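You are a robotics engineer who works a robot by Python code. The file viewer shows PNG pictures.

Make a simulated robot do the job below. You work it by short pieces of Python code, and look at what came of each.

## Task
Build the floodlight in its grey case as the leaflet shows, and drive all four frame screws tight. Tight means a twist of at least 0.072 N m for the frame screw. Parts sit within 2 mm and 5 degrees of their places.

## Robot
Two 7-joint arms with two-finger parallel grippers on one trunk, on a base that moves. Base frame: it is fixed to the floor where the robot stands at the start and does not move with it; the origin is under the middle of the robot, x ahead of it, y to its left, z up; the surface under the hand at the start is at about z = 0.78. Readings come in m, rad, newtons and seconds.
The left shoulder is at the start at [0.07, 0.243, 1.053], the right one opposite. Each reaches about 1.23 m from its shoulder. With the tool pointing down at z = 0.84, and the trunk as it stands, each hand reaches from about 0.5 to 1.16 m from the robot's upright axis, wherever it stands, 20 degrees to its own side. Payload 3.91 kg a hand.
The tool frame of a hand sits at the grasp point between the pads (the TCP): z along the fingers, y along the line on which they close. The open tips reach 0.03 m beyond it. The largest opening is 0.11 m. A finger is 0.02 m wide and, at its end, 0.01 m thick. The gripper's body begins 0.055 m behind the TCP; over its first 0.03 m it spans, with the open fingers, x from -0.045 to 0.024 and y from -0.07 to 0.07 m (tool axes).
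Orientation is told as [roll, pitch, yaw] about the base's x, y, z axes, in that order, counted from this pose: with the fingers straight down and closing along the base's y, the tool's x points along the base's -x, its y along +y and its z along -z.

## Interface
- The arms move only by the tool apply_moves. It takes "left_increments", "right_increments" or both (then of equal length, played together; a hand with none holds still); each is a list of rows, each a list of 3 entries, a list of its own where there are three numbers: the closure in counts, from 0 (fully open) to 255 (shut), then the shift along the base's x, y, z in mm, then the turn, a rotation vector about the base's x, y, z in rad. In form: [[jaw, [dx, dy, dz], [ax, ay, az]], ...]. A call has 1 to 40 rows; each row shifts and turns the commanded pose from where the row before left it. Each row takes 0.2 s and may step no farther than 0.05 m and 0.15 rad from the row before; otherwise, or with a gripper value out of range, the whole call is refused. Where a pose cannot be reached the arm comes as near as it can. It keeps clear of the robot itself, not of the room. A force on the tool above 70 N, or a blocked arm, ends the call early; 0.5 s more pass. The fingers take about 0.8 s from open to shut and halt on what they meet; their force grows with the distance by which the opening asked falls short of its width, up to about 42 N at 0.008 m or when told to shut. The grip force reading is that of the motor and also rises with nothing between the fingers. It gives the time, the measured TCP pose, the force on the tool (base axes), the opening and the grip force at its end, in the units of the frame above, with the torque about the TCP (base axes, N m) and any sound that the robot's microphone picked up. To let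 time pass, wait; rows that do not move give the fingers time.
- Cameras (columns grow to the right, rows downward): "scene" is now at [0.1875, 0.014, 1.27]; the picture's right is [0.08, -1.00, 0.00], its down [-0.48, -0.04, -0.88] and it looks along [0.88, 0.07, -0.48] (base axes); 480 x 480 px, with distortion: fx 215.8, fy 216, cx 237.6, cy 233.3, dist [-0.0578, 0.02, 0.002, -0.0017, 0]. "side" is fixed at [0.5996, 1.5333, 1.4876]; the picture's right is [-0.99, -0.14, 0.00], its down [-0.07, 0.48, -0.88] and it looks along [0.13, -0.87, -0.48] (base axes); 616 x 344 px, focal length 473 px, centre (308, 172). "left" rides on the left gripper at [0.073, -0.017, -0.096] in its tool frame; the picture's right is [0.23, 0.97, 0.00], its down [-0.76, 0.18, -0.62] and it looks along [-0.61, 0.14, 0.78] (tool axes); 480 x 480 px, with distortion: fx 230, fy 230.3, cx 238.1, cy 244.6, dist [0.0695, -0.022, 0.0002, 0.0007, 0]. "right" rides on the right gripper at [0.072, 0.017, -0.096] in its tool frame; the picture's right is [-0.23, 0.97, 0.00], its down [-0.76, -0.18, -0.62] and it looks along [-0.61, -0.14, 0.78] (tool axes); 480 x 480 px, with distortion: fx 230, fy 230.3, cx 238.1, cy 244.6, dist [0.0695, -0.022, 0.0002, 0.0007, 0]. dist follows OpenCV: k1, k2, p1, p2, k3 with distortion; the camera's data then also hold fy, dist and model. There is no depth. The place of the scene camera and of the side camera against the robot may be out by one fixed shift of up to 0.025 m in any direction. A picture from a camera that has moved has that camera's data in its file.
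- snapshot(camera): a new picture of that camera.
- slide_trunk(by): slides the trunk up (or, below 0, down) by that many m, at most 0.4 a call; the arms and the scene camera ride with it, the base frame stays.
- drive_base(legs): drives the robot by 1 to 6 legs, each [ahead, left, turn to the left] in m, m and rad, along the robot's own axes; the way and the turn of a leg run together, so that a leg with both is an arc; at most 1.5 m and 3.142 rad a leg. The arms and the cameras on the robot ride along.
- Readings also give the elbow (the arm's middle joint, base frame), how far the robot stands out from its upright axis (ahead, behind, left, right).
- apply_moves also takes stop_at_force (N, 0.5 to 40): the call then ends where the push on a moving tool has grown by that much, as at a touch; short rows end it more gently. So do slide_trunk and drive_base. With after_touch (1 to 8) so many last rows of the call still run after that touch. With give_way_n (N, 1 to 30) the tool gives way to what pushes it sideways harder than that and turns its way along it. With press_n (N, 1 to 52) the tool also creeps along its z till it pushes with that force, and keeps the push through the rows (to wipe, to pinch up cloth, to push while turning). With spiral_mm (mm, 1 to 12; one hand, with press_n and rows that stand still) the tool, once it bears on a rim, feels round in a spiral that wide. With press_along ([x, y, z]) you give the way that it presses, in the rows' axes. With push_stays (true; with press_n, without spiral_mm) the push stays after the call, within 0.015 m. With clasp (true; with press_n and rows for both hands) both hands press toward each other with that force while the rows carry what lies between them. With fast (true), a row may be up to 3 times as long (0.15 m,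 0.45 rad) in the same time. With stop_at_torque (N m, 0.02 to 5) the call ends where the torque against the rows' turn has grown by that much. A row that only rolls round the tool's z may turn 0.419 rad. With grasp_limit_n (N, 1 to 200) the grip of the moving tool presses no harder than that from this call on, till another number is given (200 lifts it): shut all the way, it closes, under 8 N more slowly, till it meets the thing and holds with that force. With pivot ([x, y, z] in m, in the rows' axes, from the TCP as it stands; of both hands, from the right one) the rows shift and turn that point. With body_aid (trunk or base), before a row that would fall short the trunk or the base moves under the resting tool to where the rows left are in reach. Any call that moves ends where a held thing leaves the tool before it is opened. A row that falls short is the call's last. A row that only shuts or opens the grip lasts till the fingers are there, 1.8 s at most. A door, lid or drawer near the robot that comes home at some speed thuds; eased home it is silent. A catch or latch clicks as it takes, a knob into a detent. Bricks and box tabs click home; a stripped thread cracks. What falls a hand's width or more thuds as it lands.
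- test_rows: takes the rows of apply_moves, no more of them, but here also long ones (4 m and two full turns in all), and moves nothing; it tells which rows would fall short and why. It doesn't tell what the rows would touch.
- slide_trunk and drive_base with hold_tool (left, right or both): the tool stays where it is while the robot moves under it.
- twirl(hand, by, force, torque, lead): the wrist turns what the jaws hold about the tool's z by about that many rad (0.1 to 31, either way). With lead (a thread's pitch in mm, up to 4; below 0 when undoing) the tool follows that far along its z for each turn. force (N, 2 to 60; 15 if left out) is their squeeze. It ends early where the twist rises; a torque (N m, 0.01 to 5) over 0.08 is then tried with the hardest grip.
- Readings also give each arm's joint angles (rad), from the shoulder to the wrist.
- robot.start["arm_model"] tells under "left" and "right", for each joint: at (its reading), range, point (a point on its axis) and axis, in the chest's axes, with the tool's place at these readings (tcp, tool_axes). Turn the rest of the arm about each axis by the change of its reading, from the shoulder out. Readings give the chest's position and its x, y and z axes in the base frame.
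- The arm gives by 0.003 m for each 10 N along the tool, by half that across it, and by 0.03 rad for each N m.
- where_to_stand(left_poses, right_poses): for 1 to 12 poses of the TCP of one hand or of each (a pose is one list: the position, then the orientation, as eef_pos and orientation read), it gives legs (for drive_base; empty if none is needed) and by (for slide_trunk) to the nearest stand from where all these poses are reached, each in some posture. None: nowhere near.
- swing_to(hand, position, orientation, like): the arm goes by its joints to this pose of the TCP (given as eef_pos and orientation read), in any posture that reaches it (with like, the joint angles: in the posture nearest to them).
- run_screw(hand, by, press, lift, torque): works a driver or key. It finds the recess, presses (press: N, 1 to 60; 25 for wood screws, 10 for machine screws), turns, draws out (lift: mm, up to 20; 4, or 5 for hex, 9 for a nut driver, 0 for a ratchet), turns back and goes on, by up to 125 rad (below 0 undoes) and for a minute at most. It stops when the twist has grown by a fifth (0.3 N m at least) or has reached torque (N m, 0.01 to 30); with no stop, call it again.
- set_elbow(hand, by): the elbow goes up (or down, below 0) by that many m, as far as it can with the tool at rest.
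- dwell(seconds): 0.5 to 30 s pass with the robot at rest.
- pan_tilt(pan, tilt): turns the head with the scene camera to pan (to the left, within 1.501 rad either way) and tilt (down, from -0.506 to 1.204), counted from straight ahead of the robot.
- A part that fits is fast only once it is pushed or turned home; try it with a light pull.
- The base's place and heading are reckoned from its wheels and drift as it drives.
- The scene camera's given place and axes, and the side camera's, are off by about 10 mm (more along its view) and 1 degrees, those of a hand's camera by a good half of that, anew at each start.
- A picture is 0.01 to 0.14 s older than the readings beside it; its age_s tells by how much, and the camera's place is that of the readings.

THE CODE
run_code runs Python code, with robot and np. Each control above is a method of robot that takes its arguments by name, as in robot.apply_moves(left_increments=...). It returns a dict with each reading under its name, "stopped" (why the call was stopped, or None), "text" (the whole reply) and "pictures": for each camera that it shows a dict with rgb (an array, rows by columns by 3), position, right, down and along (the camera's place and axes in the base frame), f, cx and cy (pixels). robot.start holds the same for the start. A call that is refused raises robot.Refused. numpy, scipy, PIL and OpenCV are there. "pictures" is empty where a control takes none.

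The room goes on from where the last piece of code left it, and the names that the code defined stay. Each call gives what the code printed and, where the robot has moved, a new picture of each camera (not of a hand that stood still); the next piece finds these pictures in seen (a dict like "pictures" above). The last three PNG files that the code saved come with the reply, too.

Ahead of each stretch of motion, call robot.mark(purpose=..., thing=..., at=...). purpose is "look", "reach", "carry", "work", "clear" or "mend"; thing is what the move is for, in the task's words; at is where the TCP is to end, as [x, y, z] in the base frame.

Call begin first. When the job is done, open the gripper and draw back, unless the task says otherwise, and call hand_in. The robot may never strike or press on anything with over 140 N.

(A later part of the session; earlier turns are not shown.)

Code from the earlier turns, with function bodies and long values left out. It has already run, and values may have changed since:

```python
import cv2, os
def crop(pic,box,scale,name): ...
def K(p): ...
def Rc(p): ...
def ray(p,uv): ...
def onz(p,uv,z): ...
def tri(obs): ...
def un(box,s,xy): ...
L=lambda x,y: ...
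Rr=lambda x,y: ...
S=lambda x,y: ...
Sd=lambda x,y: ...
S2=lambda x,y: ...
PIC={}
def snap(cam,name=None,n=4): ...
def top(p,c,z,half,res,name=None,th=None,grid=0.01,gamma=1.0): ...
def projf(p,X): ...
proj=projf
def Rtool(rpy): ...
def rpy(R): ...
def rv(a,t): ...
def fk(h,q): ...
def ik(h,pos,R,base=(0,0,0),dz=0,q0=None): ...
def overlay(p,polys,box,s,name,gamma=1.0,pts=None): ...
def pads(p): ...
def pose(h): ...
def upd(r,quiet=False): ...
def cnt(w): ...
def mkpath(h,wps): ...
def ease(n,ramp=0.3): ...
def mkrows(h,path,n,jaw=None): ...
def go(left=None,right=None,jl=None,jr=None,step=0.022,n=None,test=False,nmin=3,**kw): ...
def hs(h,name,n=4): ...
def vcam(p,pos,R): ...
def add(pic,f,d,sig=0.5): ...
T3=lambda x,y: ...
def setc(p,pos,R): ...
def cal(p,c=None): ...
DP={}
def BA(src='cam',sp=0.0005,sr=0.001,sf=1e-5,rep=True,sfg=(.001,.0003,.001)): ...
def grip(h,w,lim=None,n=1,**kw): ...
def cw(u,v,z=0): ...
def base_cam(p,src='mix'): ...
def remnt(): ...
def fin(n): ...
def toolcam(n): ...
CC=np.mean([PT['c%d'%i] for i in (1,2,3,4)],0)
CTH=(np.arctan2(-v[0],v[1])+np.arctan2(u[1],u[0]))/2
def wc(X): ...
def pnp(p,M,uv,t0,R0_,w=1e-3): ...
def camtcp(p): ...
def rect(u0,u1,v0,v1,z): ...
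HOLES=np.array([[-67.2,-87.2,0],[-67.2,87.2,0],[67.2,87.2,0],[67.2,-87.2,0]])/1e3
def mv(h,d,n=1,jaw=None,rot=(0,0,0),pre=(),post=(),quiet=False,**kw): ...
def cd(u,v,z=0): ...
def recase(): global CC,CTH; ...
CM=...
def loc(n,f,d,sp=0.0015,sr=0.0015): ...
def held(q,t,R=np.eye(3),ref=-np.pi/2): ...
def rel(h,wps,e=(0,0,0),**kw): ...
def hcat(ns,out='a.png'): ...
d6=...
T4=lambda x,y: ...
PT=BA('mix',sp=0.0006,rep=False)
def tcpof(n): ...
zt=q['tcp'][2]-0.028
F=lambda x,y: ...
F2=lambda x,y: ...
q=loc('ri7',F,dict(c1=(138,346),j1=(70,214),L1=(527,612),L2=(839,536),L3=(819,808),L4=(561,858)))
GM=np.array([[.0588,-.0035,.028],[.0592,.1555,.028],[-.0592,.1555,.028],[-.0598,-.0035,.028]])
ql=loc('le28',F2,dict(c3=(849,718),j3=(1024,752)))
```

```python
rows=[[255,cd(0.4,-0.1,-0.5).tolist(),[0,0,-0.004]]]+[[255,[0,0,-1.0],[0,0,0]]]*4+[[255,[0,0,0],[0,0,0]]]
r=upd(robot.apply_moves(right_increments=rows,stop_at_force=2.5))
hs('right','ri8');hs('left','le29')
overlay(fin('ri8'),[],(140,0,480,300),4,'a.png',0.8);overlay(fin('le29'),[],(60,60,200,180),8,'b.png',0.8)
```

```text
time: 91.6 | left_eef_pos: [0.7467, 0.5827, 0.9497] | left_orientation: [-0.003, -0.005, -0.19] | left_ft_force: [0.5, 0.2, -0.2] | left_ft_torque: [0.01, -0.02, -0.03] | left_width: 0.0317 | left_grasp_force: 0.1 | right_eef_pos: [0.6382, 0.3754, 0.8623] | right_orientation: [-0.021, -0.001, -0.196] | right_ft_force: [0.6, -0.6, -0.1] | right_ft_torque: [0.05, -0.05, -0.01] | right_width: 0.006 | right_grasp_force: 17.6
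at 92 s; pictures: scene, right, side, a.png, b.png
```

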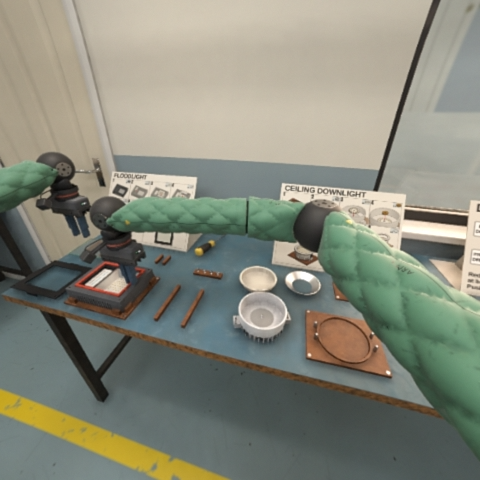

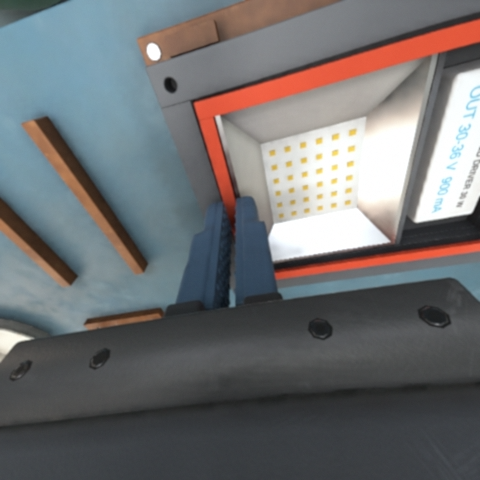

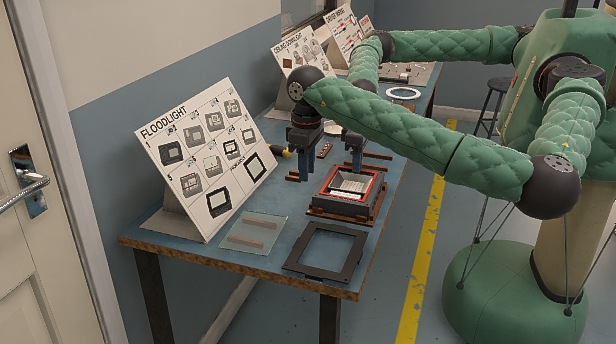

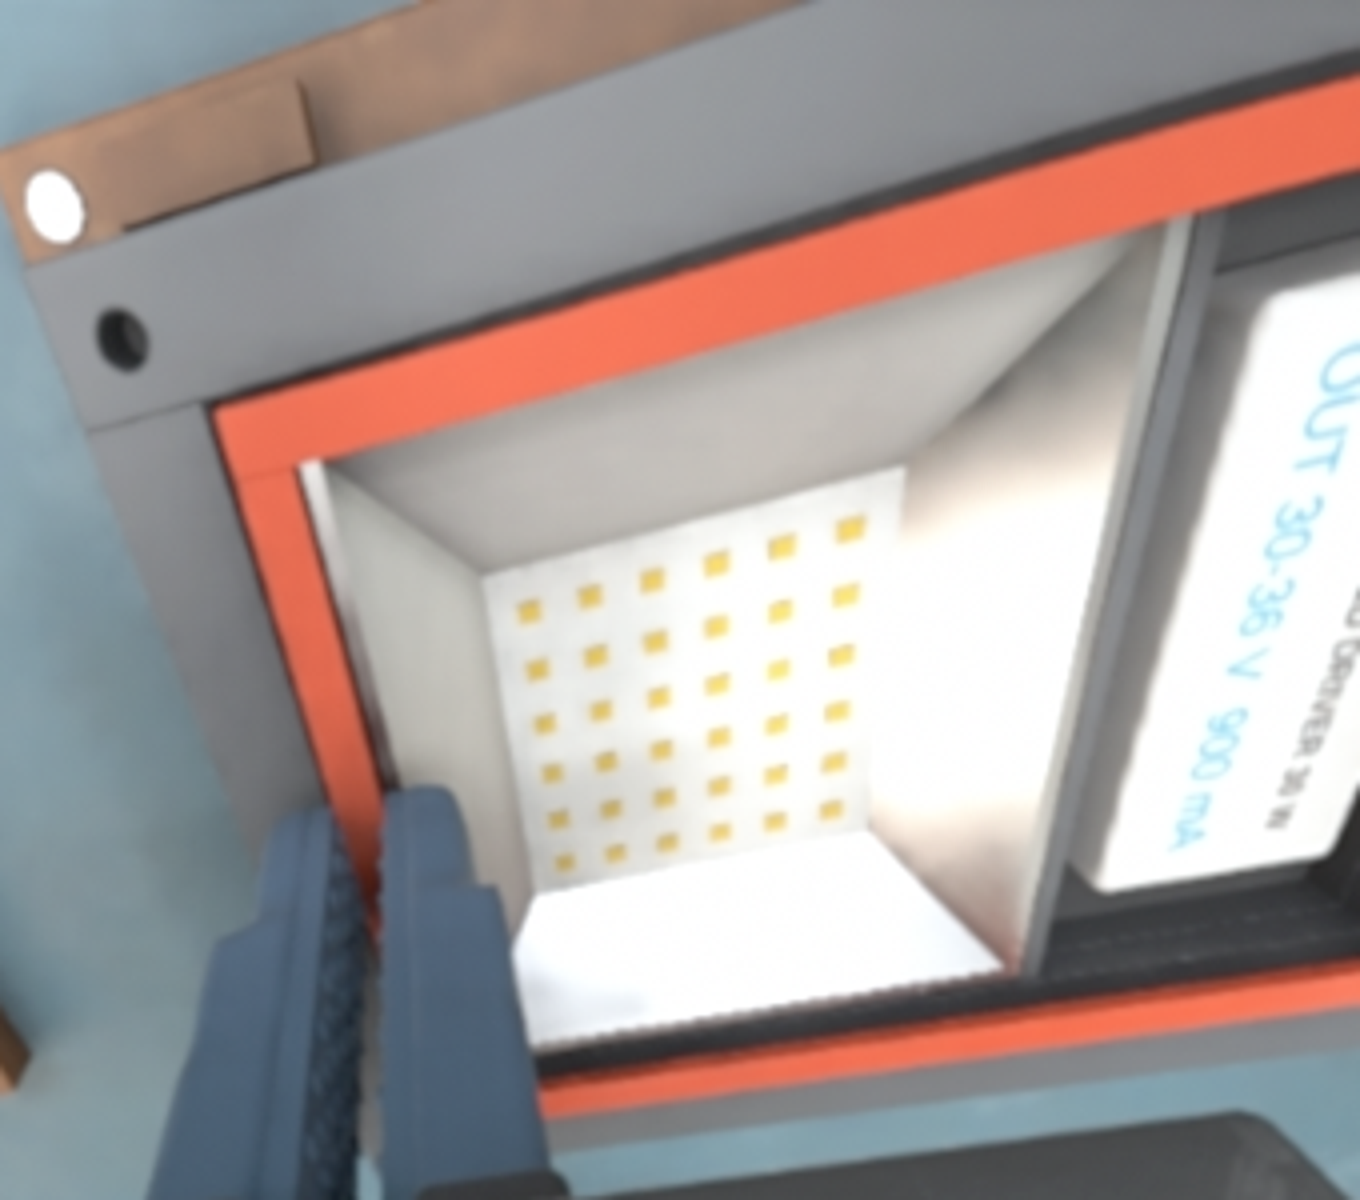

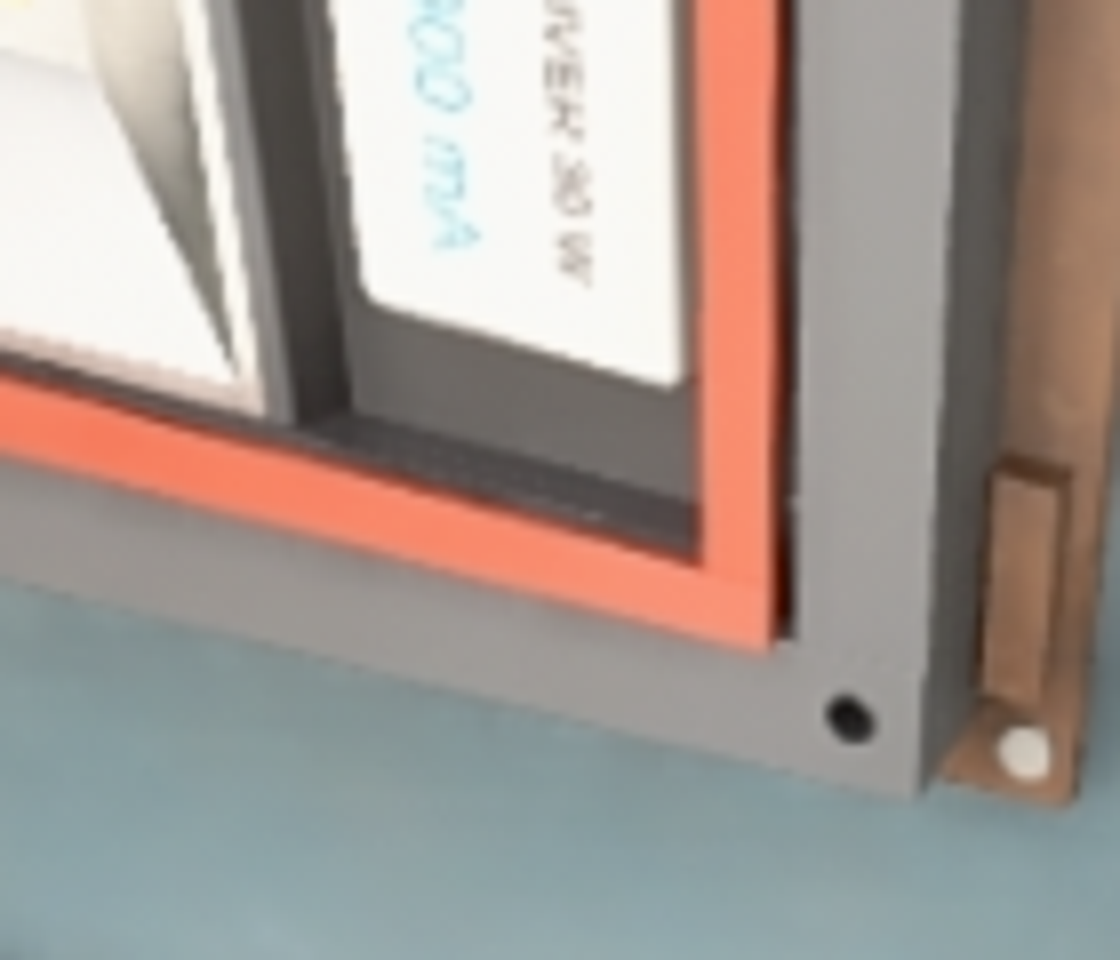

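```python
q=loc('ri8',F,dict(c1=(123,339),j1=(55,206),L1=(529,611),L2=(850,529),L3=(832,810),L4=(565,862)))
print(wc(q['tcp'])*1e3,rpy(q['R']))
print(wc(GM@q['R'].T+q['tcp'])*1e3)
for z in (0.002,0.003):print([(wc(onz(ql,F2(*a),CC[2]+z))*1e3).round(1) for a in [(771,656),(777,2),(2,458)]])
print([(wc(onz(q,F(*a),CC[2]))*1e3).round(1) for a in [(203,402),(1358,45)]])
```

```text
loc corr [-1.31 -0.7   0.33  0.14 -0.83  1.52] res [-0.4 -0.2  0.3  0.3  0.4  0.1 -0.  -0.1  0.1 -0.3 -0.2  0.2]
[  0.1773 -75.41    30.8956] [-0.021  -0.0025 -0.1937]
[[-58.5749 -79.1502   2.8264]
 [-58.0272  79.8143  -0.5138]
 [ 60.3703  79.1147  -0.2138]
 [ 60.0227 -79.8509   3.1269]]
[array([61.8, 78.9,  2. ]), array([ 4.5, 79.5,  2. ]), array([61.8,  2.2,  2. ])]
[array([61.4, 79.2,  3. ]), array([ 4.5, 79.8,  3. ]), array([61.5,  2.8,  3. ])]
[array([-59.7, -80.6,   0. ]), array([-60.2,  30.9,   0. ])]
at 92 s; pictures: none, as the robot has not moved
```

```python
mv('right',cd(-1.25,0,0),n=2,post=[[0,0,0]])
hs('right','ri9');hs('left','le30')
overlay(fin('ri9'),[],(140,0,480,300),4,'a.png',0.8);overlay(fin('le30'),[],(60,60,200,180),8,'b.png',0.8)
```

```text
time: 92.3 | left_eef_pos: [0.7467, 0.5828, 0.9497] | left_orientation: [-0.003, -0.005, -0.19] | left_ft_force: [0.0, -0.3, -1.1] | left_ft_torque: [0.01, 0.01, -0.01] | left_width: 0.0317 | left_grasp_force: 0.0 | right_eef_pos: [0.6378, 0.3764, 0.8627] | right_orientation: [-0.023, -0.001, -0.196] | right_ft_force: [0.4, 0.4, -1.0] | right_ft_torque: [0.0, -0.02, -0.03] | right_width: 0.006 | right_grasp_force: 17.9
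at 92 s; pictures: scene, side, a.png, b.png
```

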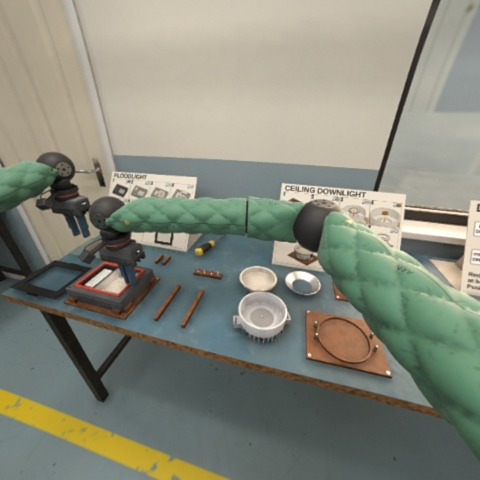

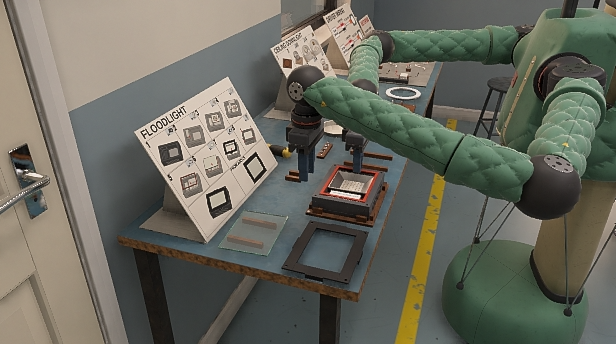

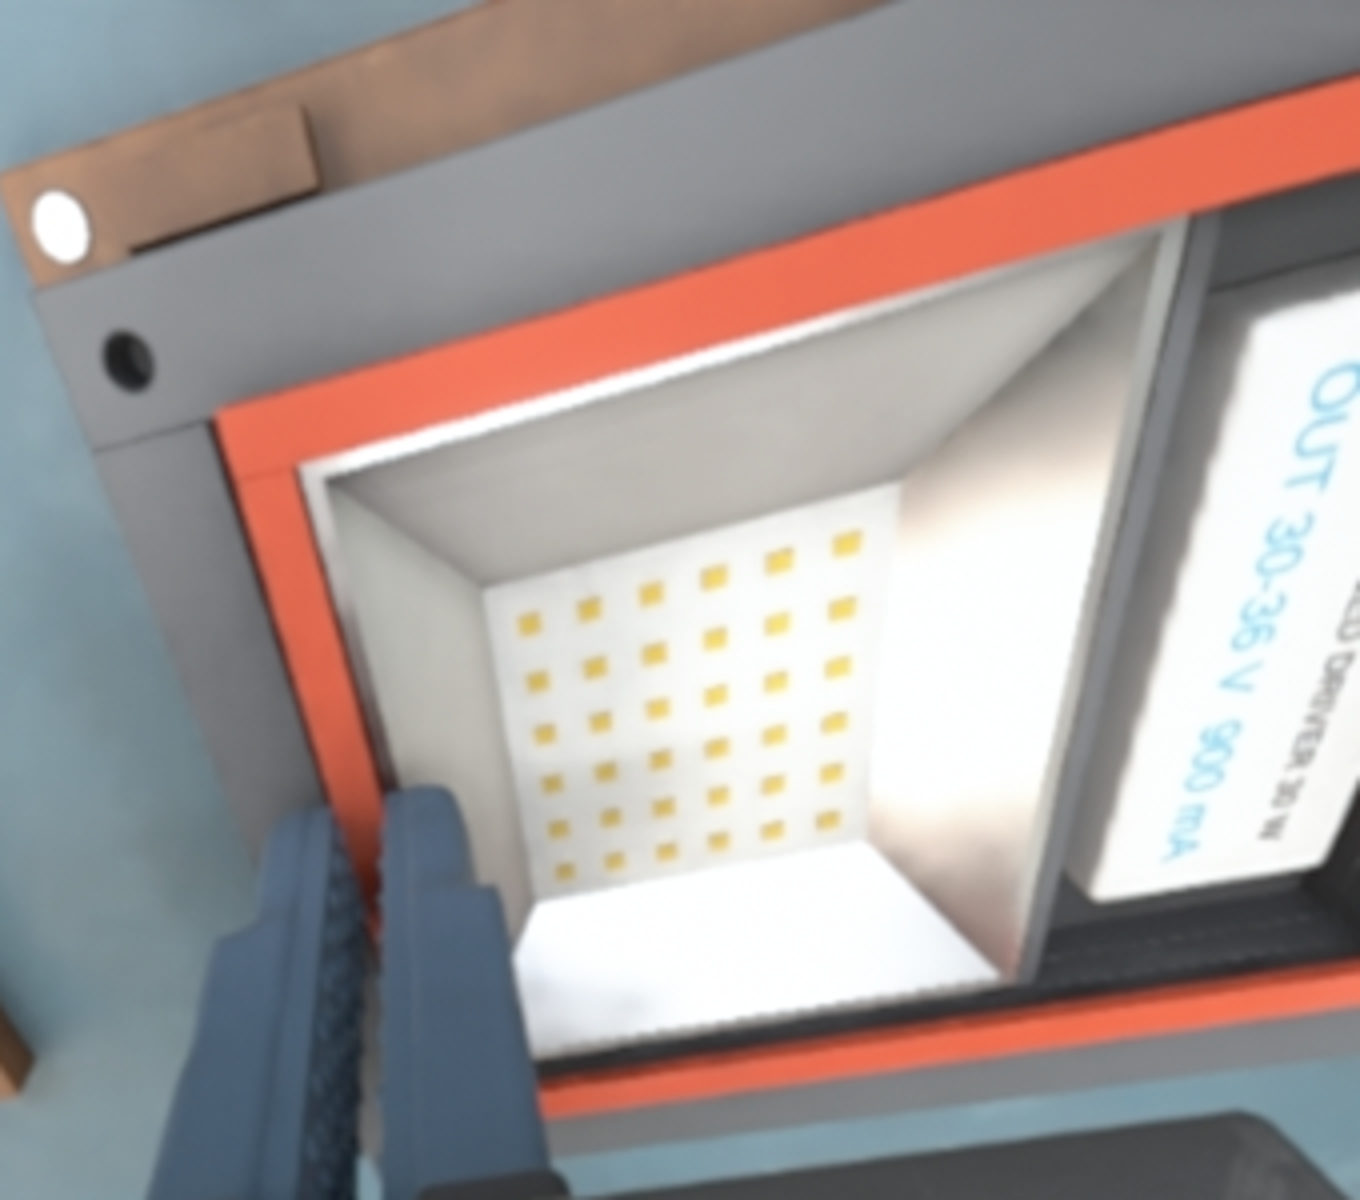

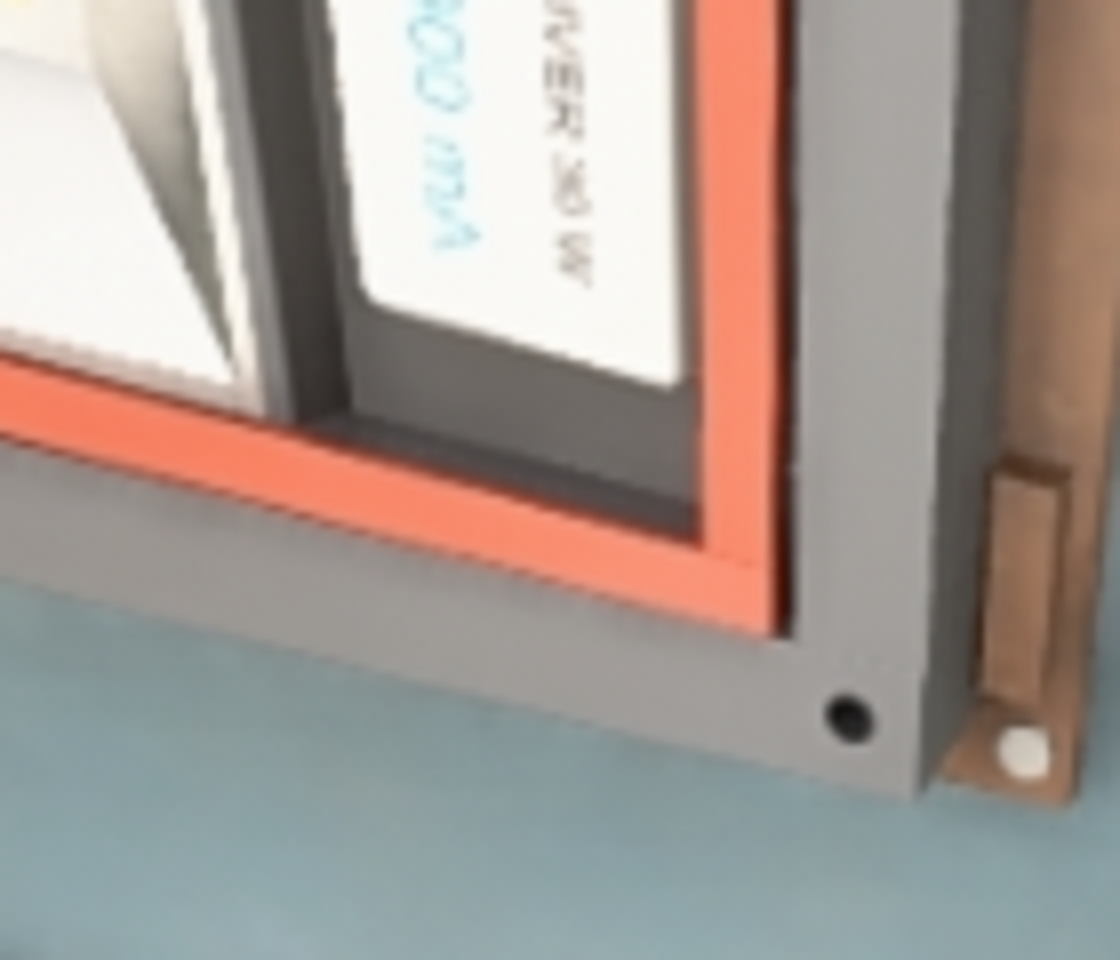

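```python
q=loc('ri9',F,dict(c1=(128,361),j1=(61,227),L1=(529,624),L2=(847,543),L3=(828,820),L4=(565,871)))
print(wc(q['tcp'])*1e3,rpy(q['R']))
print(wc(GM@q['R'].T+q['tcp'])*1e3)
for z in (0.001,0.002):print([(wc(onz(ql,F2(*a),CC[2]+z))*1e3).round(1) for a in [(772,637),(777,2),(2,436)]])
print([(wc(onz(q,F(*a),CC[2]))*1e3).round(1) for a in [(207,423),(1358,72)]])
```

```text
loc corr [-1.77 -1.4  -0.1   0.26 -0.46  0.6 ] res [-0.3 -0.1  0.3  0.1  0.3  0.1 -0.2  0.1  0.4 -0.3 -0.3  0.1]
[ -1.7335 -74.9986  31.1903] [-0.023  -0.0016 -0.1939]
[[-60.5119 -78.7827   3.1818]
 [-59.9344  80.1746  -0.4766]
 [ 58.4632  79.4511  -0.2824]
 [ 58.0858 -79.5075   3.3764]]
[array([60. , 78.8,  1. ]), array([ 4.6, 79.3,  1. ]), array([60. ,  2.1,  1. ])]
[array([59.7, 79. ,  2. ]), array([ 4.5, 79.5,  2. ]), array([59.6,  2.7,  2. ])]
[array([-59.7, -80.6,   0. ]), array([-60. ,  31.9,   0. ])]
at 92 s; pictures: none, as the robot has not moved
```

```python
def blob(p,uv,r=4,kind='dark'):
    im=p['rgbf'];uv=np.array(uv,float)
    for it in range(4):
        g=np.mgrid[-r:r+.01:.25,-r:r+.01:.25];m=(g[0]**2+g[1]**2)<=r*r
        pa=cv2.remap(im,(uv[0]+g[1]).astype(np.float32),(uv[1]+g[0]).astype(np.float32),cv2.INTER_LINEAR)
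        v={'dark':-pa.mean(2),'bright':pa[...,2],'yellow':pa[...,0]-pa[...,2]}[kind]
        ring=m&((g[0]**2+g[1]**2)>(0.85*r)**2);bg=np.median(v[ring]);pk=np.percentile(v[m],97)
        w=np.clip((v-bg)/(pk-bg)-0.25,0,0.3)*m
        uv=uv+np.array([(w*g[1]).sum(),(w*g[0]).sum()])/w.sum()
    return uv
ID=lambda x,y:(x,y)
def autoloc(n,keys,q0=None):
    q0=fin(n) if q0 is None else q0;d={}
    for k in keys:
        X=cw(*(np.array(CM[k])/1e3)) if k in CM else PT[k];uv=proj(q0,X)[0]
        kind,rad={'c':('dark',.0045),'j':('bright',.007),'L':('yellow',.004)}[k[0]]
        r=max(np.linalg.norm(proj(q0,[X+cd(rad,0),X+cd(0,rad)])-uv,axis=1))
        if r<uv[0]<480-r and r<uv[1]<300: d[k]=blob(PIC[n],uv,r,kind)
    print(list(d));return loc(n,ID,d)
q9=autoloc('ri9',['c1','j1','L1','L2','L3','L4'],q);print(wc(q9['tcp'])*1e3)
mv('right',cd(0.25,0,-0.6),post=[[0,0,0]])
hs('right','ri10');hs('left','le31')
q=autoloc('ri10',['c1','j1','L1','L2','L3','L4'],q9);print(wc(q['tcp'])*1e3);print(wc(GM@q['R'].T+q['tcp'])*1e3)
overlay(fin('ri10'),[],(160,60,280,180),6,'a.png',0.8);overlay(fin('le31'),[],(100,90,190,180),8,'b.png',0.8);hcat(['a.png','b.png'])
```

```text
['c1', 'j1', 'L1', 'L2', 'L3', 'L4']
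loc corr [-1.83 -1.44 -0.92  2.63 -1.84 -0.84] res [-1.2  0.1  1.6 -0.3 -0.1  0.2 -0.1 -0.1  0.4 -0.2 -0.4  0.3]
[ -1.7823 -75.0526  30.373 ]
time: 92.8 | left_eef_pos: [0.7467, 0.5827, 0.9497] | left_orientation: [-0.003, -0.005, -0.19] | left_ft_force: [-0.2, 0.9, 0.7] | left_ft_torque: [0.0, 0.01, -0.01] | left_width: 0.0317 | left_grasp_force: 0.1 | right_eef_pos: [0.6378, 0.3763, 0.8627] | right_orientation: [-0.023, -0.001, -0.196] | right_ft_force: [0.2, -0.9, 0.2] | right_ft_torque: [0.0, 0.01, 0.0] | right_width: 0.006 | right_grasp_force: 17.4
['c1', 'j1', 'L1', 'L2', 'L3', 'L4']
loc corr [-1.79 -1.46 -1.22  3.64 -2.61 -1.66] res [-1.5  0.1  2.1 -0.5 -0.1  0.3 -0.2 -0.1  0.4 -0.2 -0.4  0.4]
[ -1.7246 -75.1452  30.07  ]
[[-60.4698 -78.7042   1.9627]
 [-59.5609  80.2641  -1.1039]
 [ 58.8346  79.2962  -0.7413]
 [ 58.1257 -79.6737   2.326 ]]
at 93 s; pictures: scene, side, a.png
```

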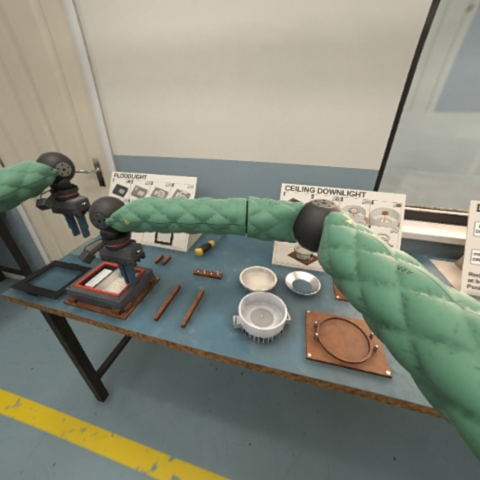

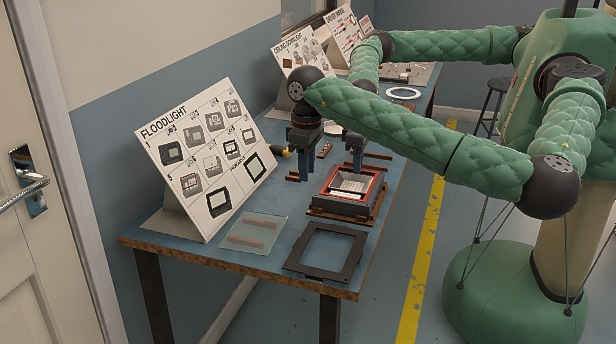

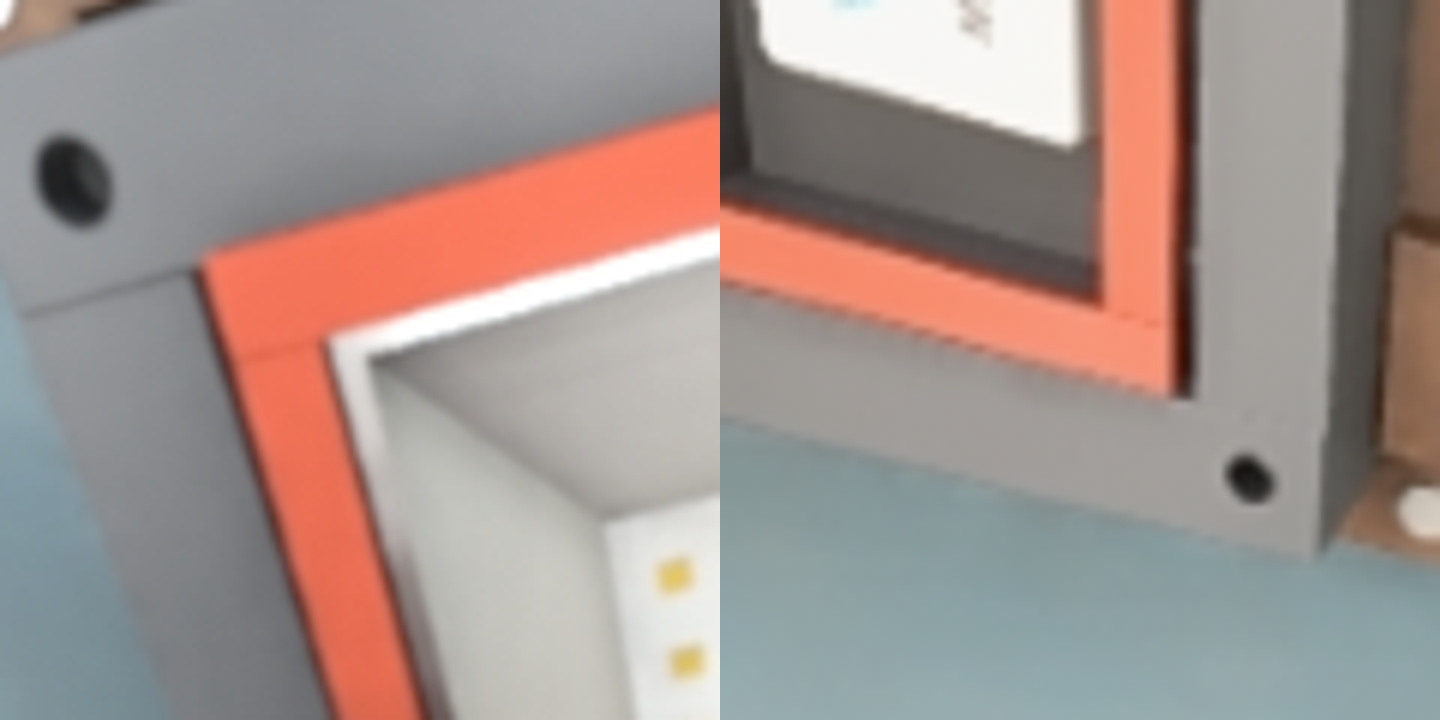

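```python
mv('right',cd(0.4,0,0),post=[[0,0,0]])
hs('right','ri11');hs('left','le32')
overlay(fin('ri11'),[],(160,60,280,180),6,'a.png',0.8);overlay(fin('le32'),[],(100,90,190,180),8,'b.png',0.8);hcat(['a.png','b.png'])
```

```text
time: 93.3 | left_eef_pos: [0.7467, 0.5826, 0.9497] | left_orientation: [-0.003, -0.005, -0.19] | left_ft_force: [0.3, 1.0, 0.6] | left_ft_torque: [-0.02, 0.0, 0.01] | left_width: 0.0317 | left_grasp_force: 0.2 | right_eef_pos: [0.6369, 0.3739, 0.8616] | right_orientation: [-0.021, -0.001, -0.196] | right_ft_force: [0.1, 0.0, -0.3] | right_ft_torque: [0.0, 0.01, -0.01] | right_width: 0.006 | right_grasp_force: 17.2
at 93 s; pictures: scene, side, a.png
```

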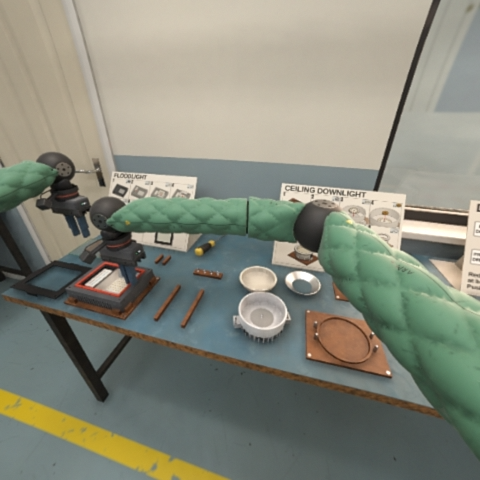

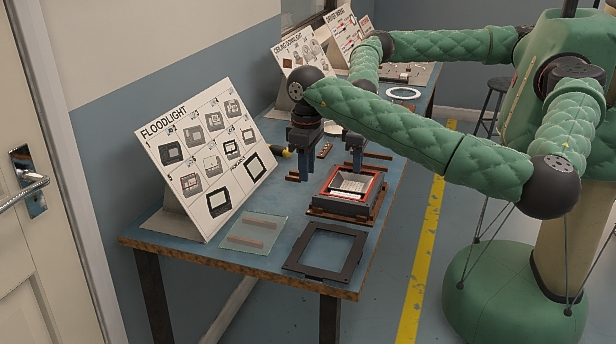

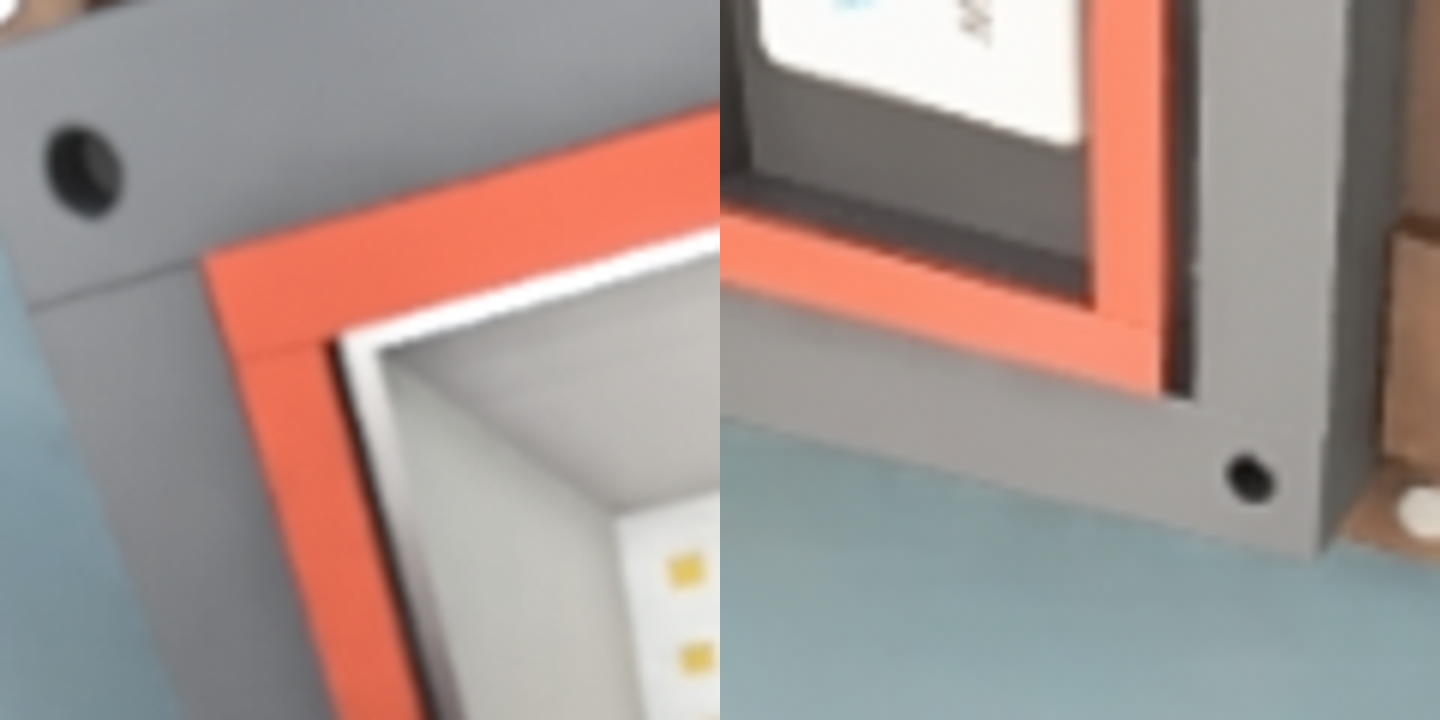

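```python
mv('right',cd(0.35,0.2,0),post=[[0,0,0]],quiet=True)
robot.mark(purpose="clear",thing="gasket",at=pose('right')[0].tolist())
grip('right',0.016,n=2)
hs('right','ri12');hs('left','le33')
overlay(fin('ri12'),[],(140,0,480,300),4,'a.png',0.8);overlay(fin('le33'),[],(0,0,200,180),6,'b.png',0.8)
crop(snap('side'),(300,150,400,230),12,'c.png')
```

```text
time: 94.6 | left_eef_pos: [0.7467, 0.5827, 0.9497] | left_orientation: [-0.003, -0.005, -0.19] | left_ft_force: [-0.7, -0.6, 0.0] | left_mean force: [-0.15, 0.07, -0.05] | left_ft_torque: [-0.02, -0.01, 0.02] | left_width: 0.0317 | left_grasp_force: 0.1 | right_eef_pos: [0.637, 0.3742, 0.8617] | right_orientation: [-0.023, 0.001, -0.196] | right_ft_force: [-0.7, -1.1, 0.0] | right_mean force: [0.05, -0.41, 0.15] | right_ft_torque: [0.01, -0.05, -0.01] | right_width: 0.0158 | right_grasp_force: 0.0
at 95 s; pictures: scene, right, side, a.png, b.png, c.png
```

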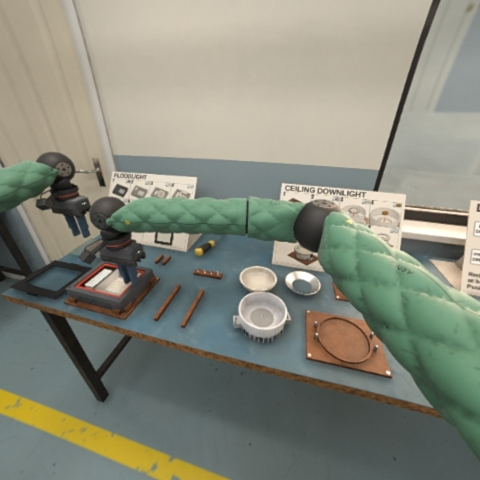

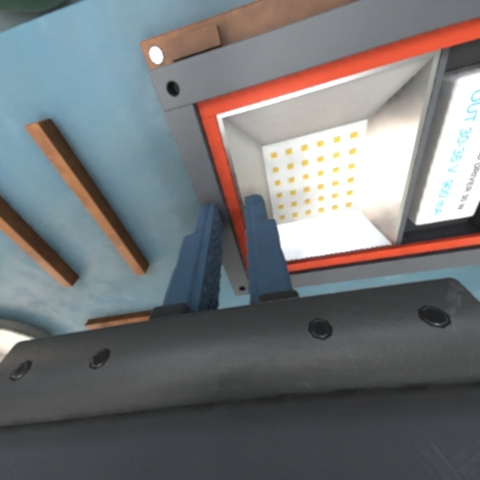

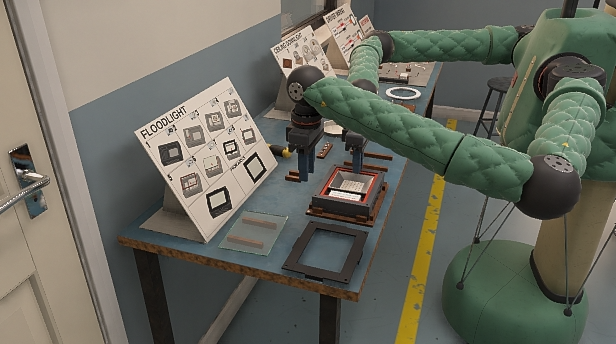

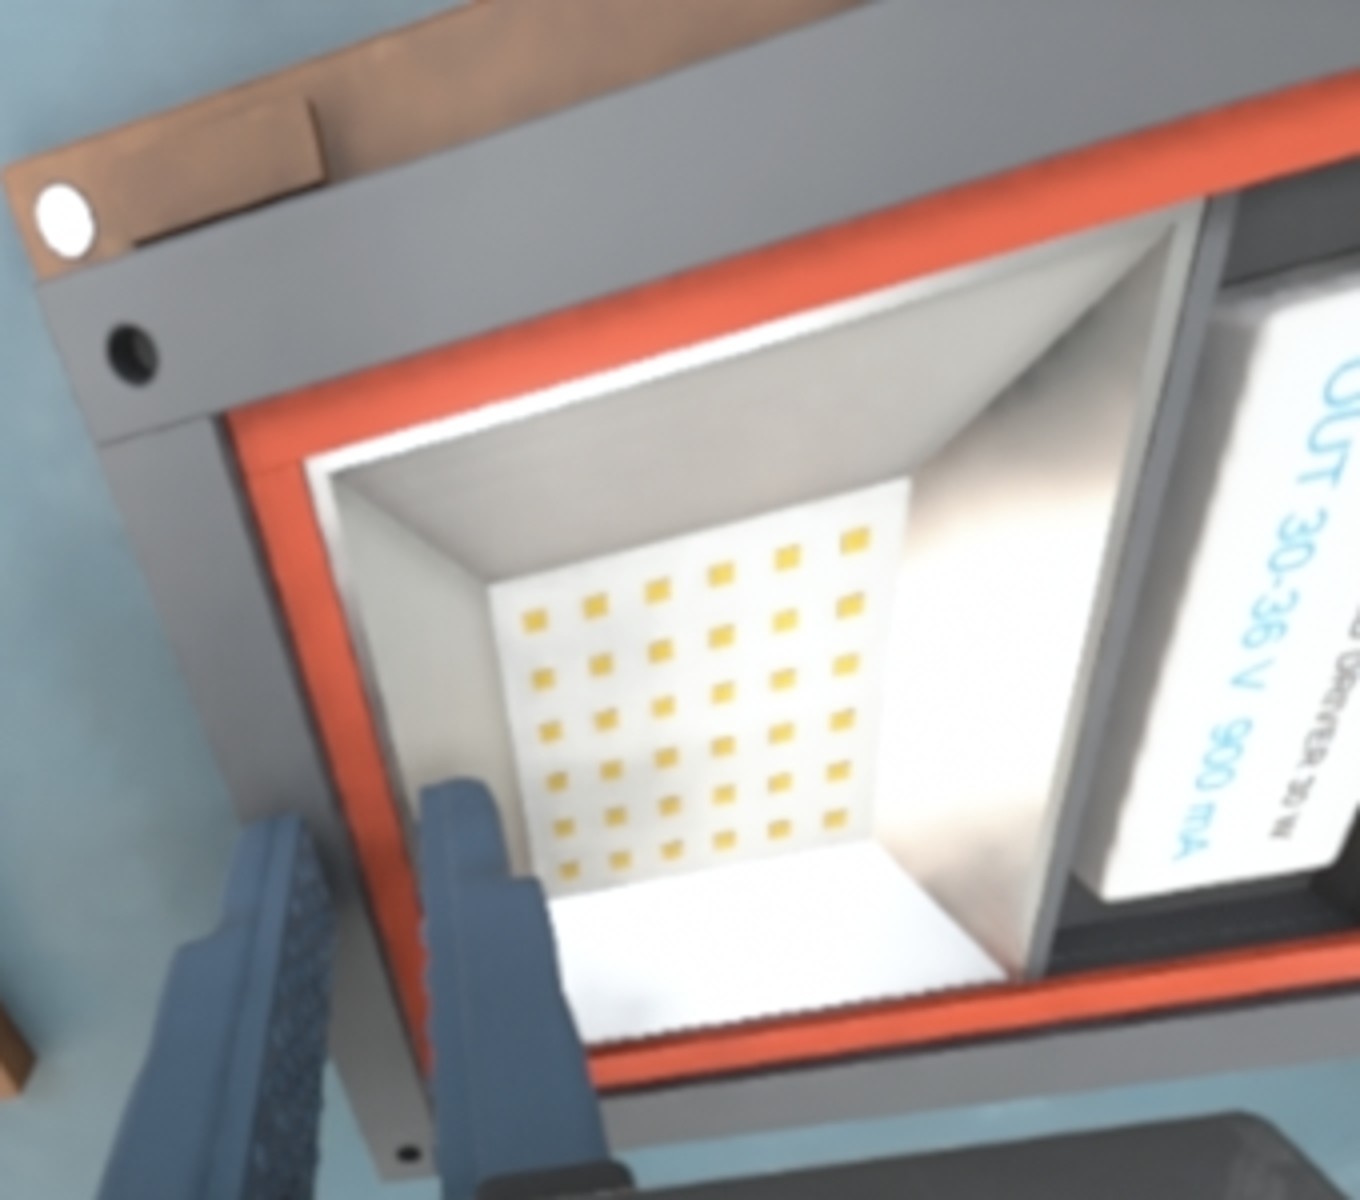

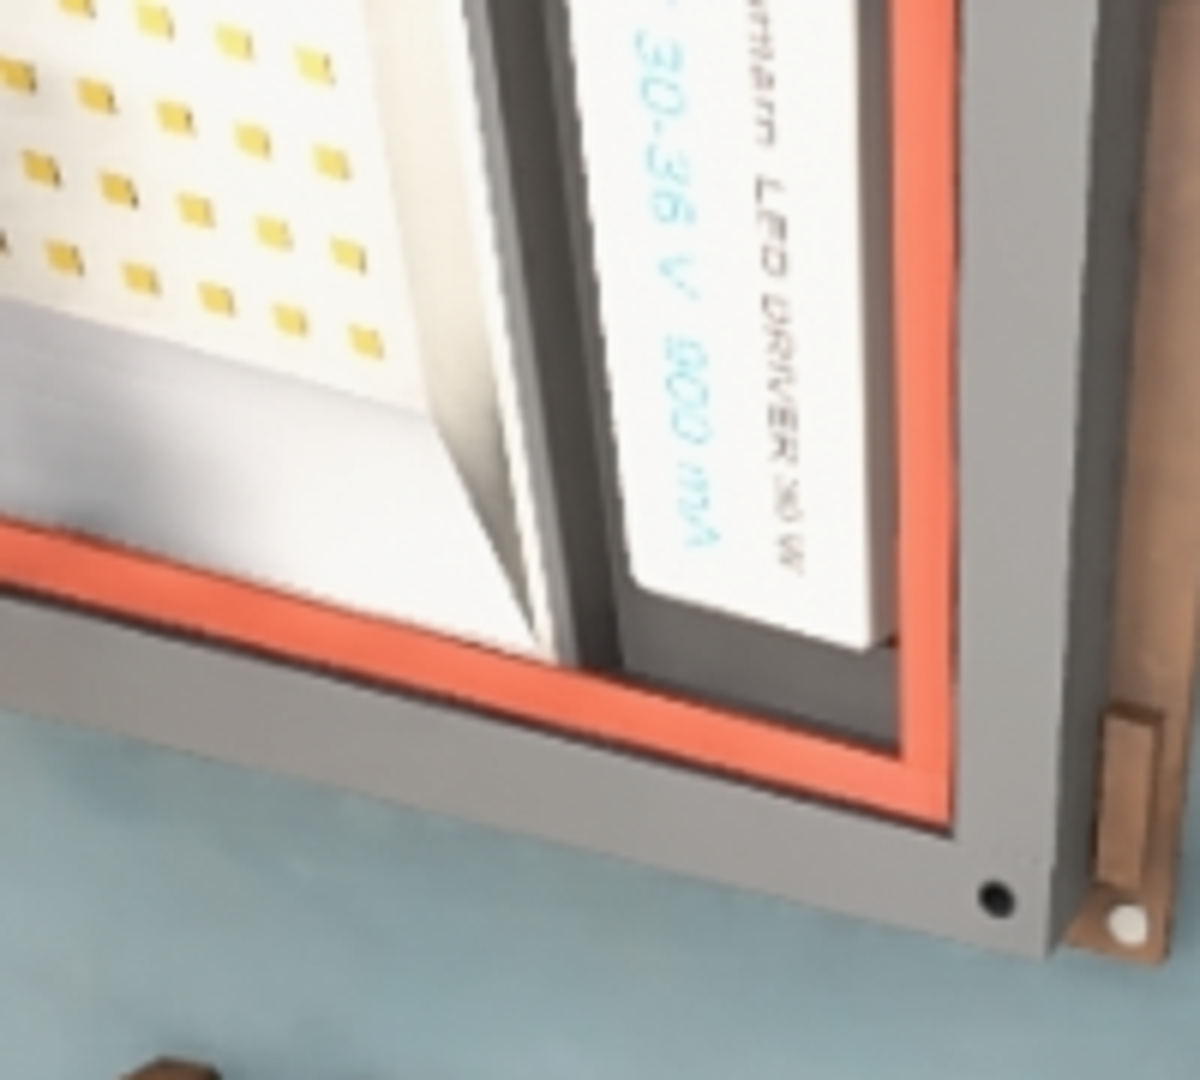

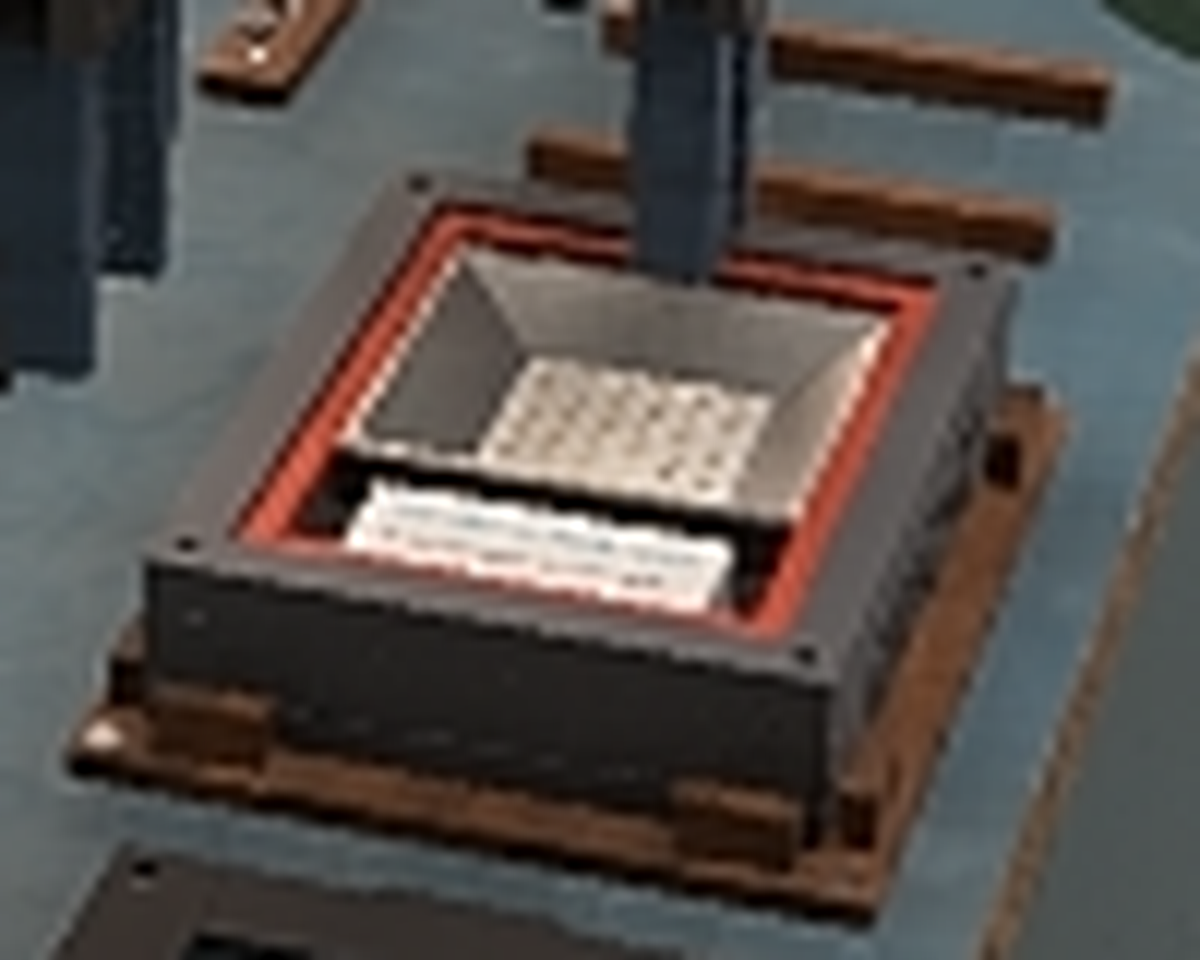

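```python
GC=np.mean([PT['g%d'%i] for i in (1,2,3,4)],0);v=PT['g2']-PT['g1']+PT['g3']-PT['g4'];u=PT['g3']-PT['g2']+PT['g4']-PT['g1'];GTH=(np.arctan2(-v[0],v[1])+np.arctan2(u[1],u[0]))/2
print(GC,np.degrees(GTH),np.linalg.norm(v)/2,np.linalg.norm(u)/2)
TILT=0.30;WC=0.032
def clasp_pose(h,c,th,half,ztip):
    s=1 if h=='left' else -1
    R=Rtool([-s*TILT,0,th]);tip=np.array([c[0],c[1],ztip])+rv([0,0,1],th)@np.array([0,s*half,0])
    return tip-R@np.array([0,s*WC/2,0.03]),R
for h in ('left','right'): a,R=clasp_pose(h,GC,GTH,0.079,0.792);print(h,a,R[:,2],R[:,1])
tests=[(h,'glass',*clasp_pose(h,GC,GTH,0.079,0.792)) for h in ('left','right')]+[(h,'case',*clasp_pose(h,CC,CTH,0.079,0.85)) for h in ('left','right')]
tests+=[('left','frame',cw(-0.075,0.236,-0.01),Rtool([0,0,CTH-np.pi/2])),('left','framecase',cw(-0.063,0,0.04),Rtool([0,0,CTH-np.pi/2])),('left','holder',[0.746,0.135,0.82],Rtool([0,0,CTH-np.pi/2])),('right','sd',[0.93,0.195,0.81],Rtool([0,0,-0.47]))]
tests+=[('left','screw%d'%i,cw(*HOLES[i])+[0,0,0.19],Rtool([0,0,-1])) for i in range(4)]
for base in [(0.1,0.22,0),(0.06,0.22,0.08),(0.05,0.18,0.15),(0.06,0.28,0.0)]:
    print(base,[(h[0],n,round(ik(h,p_,R,base)[2].min(),2).item(),int(ik(h,p_,R,base)[2].argmin())) for h,n,p_,R in tests])
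print(robot.where_to_stand(left_poses=[list(map(float,p_))+rpy(R).tolist() for h,n,p_,R in tests if h=='left'],right_poses=[list(map(float,p_))+rpy(R).tolist() for h,n,p_,R in tests if h=='right'])['text'])
```

```text
[0.8621 0.6499 0.7974] -6.272866301701537 0.15826109982277203 0.1175698019005832
left [0.87   0.722  0.8254] [-0.0323 -0.2938 -0.9553] [ 0.1044  0.9496 -0.2955]
right [0.8541 0.5777 0.8254] [ 0.0323  0.2938 -0.9553] [0.1044 0.9496 0.2955]
(0.1, 0.22, 0) [('l', 'glass', 0.58, 5), ('r', 'glass', 0.35, 1), ('l', 'case', 0.27, 3), ('r', 'case', 0.39, 3), ('l', 'frame', 0.25, 3), ('l', 'framecase', 0.05, 3), ('l', 'holder', 0.61, 3), ('r', 'sd', 0.6, 5), ('l', 'screw0', 0.09, 3), ('l', 'screw1', 0.16, 3), ('l', 'screw2', 0.41, 5), ('l', 'screw3', 0.37, 3)]
(0.06, 0.22, 0.08) [('l', 'glass', 0.57, 5), ('r', 'glass', 0.43, 1), ('l', 'case', 0.4, 3), ('r', 'case', 0.42, 3), ('l', 'frame', 0.36, 3), ('l', 'framecase', 0.18, 3), ('l', 'holder', 0.61, 5), ('r', 'sd', 0.59, 5), ('l', 'screw0', 0.21, 3), ('l', 'screw1', 0.28, 3), ('l', 'screw2', 0.45, 5), ('l', 'screw3', 0.51, 3)]
(0.05, 0.18, 0.15) [('l', 'glass', 0.55, 5), ('r', 'glass', 0.44, 1), ('l', 'case', 0.48, 3), ('r', 'case', 0.45, 3), ('l', 'frame', 0.46, 3), ('l', 'framecase', 0.24, 3), ('l', 'holder', 0.61, 5), ('r', 'sd', 0.58, 5), ('l', 'screw0', 0.26, 3), ('l', 'screw1', 0.35, 3), ('l', 'screw2', 0.45, 5), ('l', 'screw3', 0.51, 5)]
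(0.06, 0.28, 0.0) [('l', 'glass', 0.59, 5), ('r', 'glass', 0.44, 1), ('l', 'case', 0.33, 3), ('r', 'case', 0.39, 3), ('l', 'frame', 0.28, 3), ('l', 'framecase', 0.15, 3), ('l', 'holder', 0.61, 5), ('r', 'sd', 0.59, 5), ('l', 'screw0', 0.2, 3), ('l', 'screw1', 0.22, 3), ('l', 'screw2', 0.45, 5), ('l', 'screw3', 0.49, 3)]
legs: [[0.15, 0.375, 0.0]]
by: -0.2
at 95 s; pictures: scene, side
```

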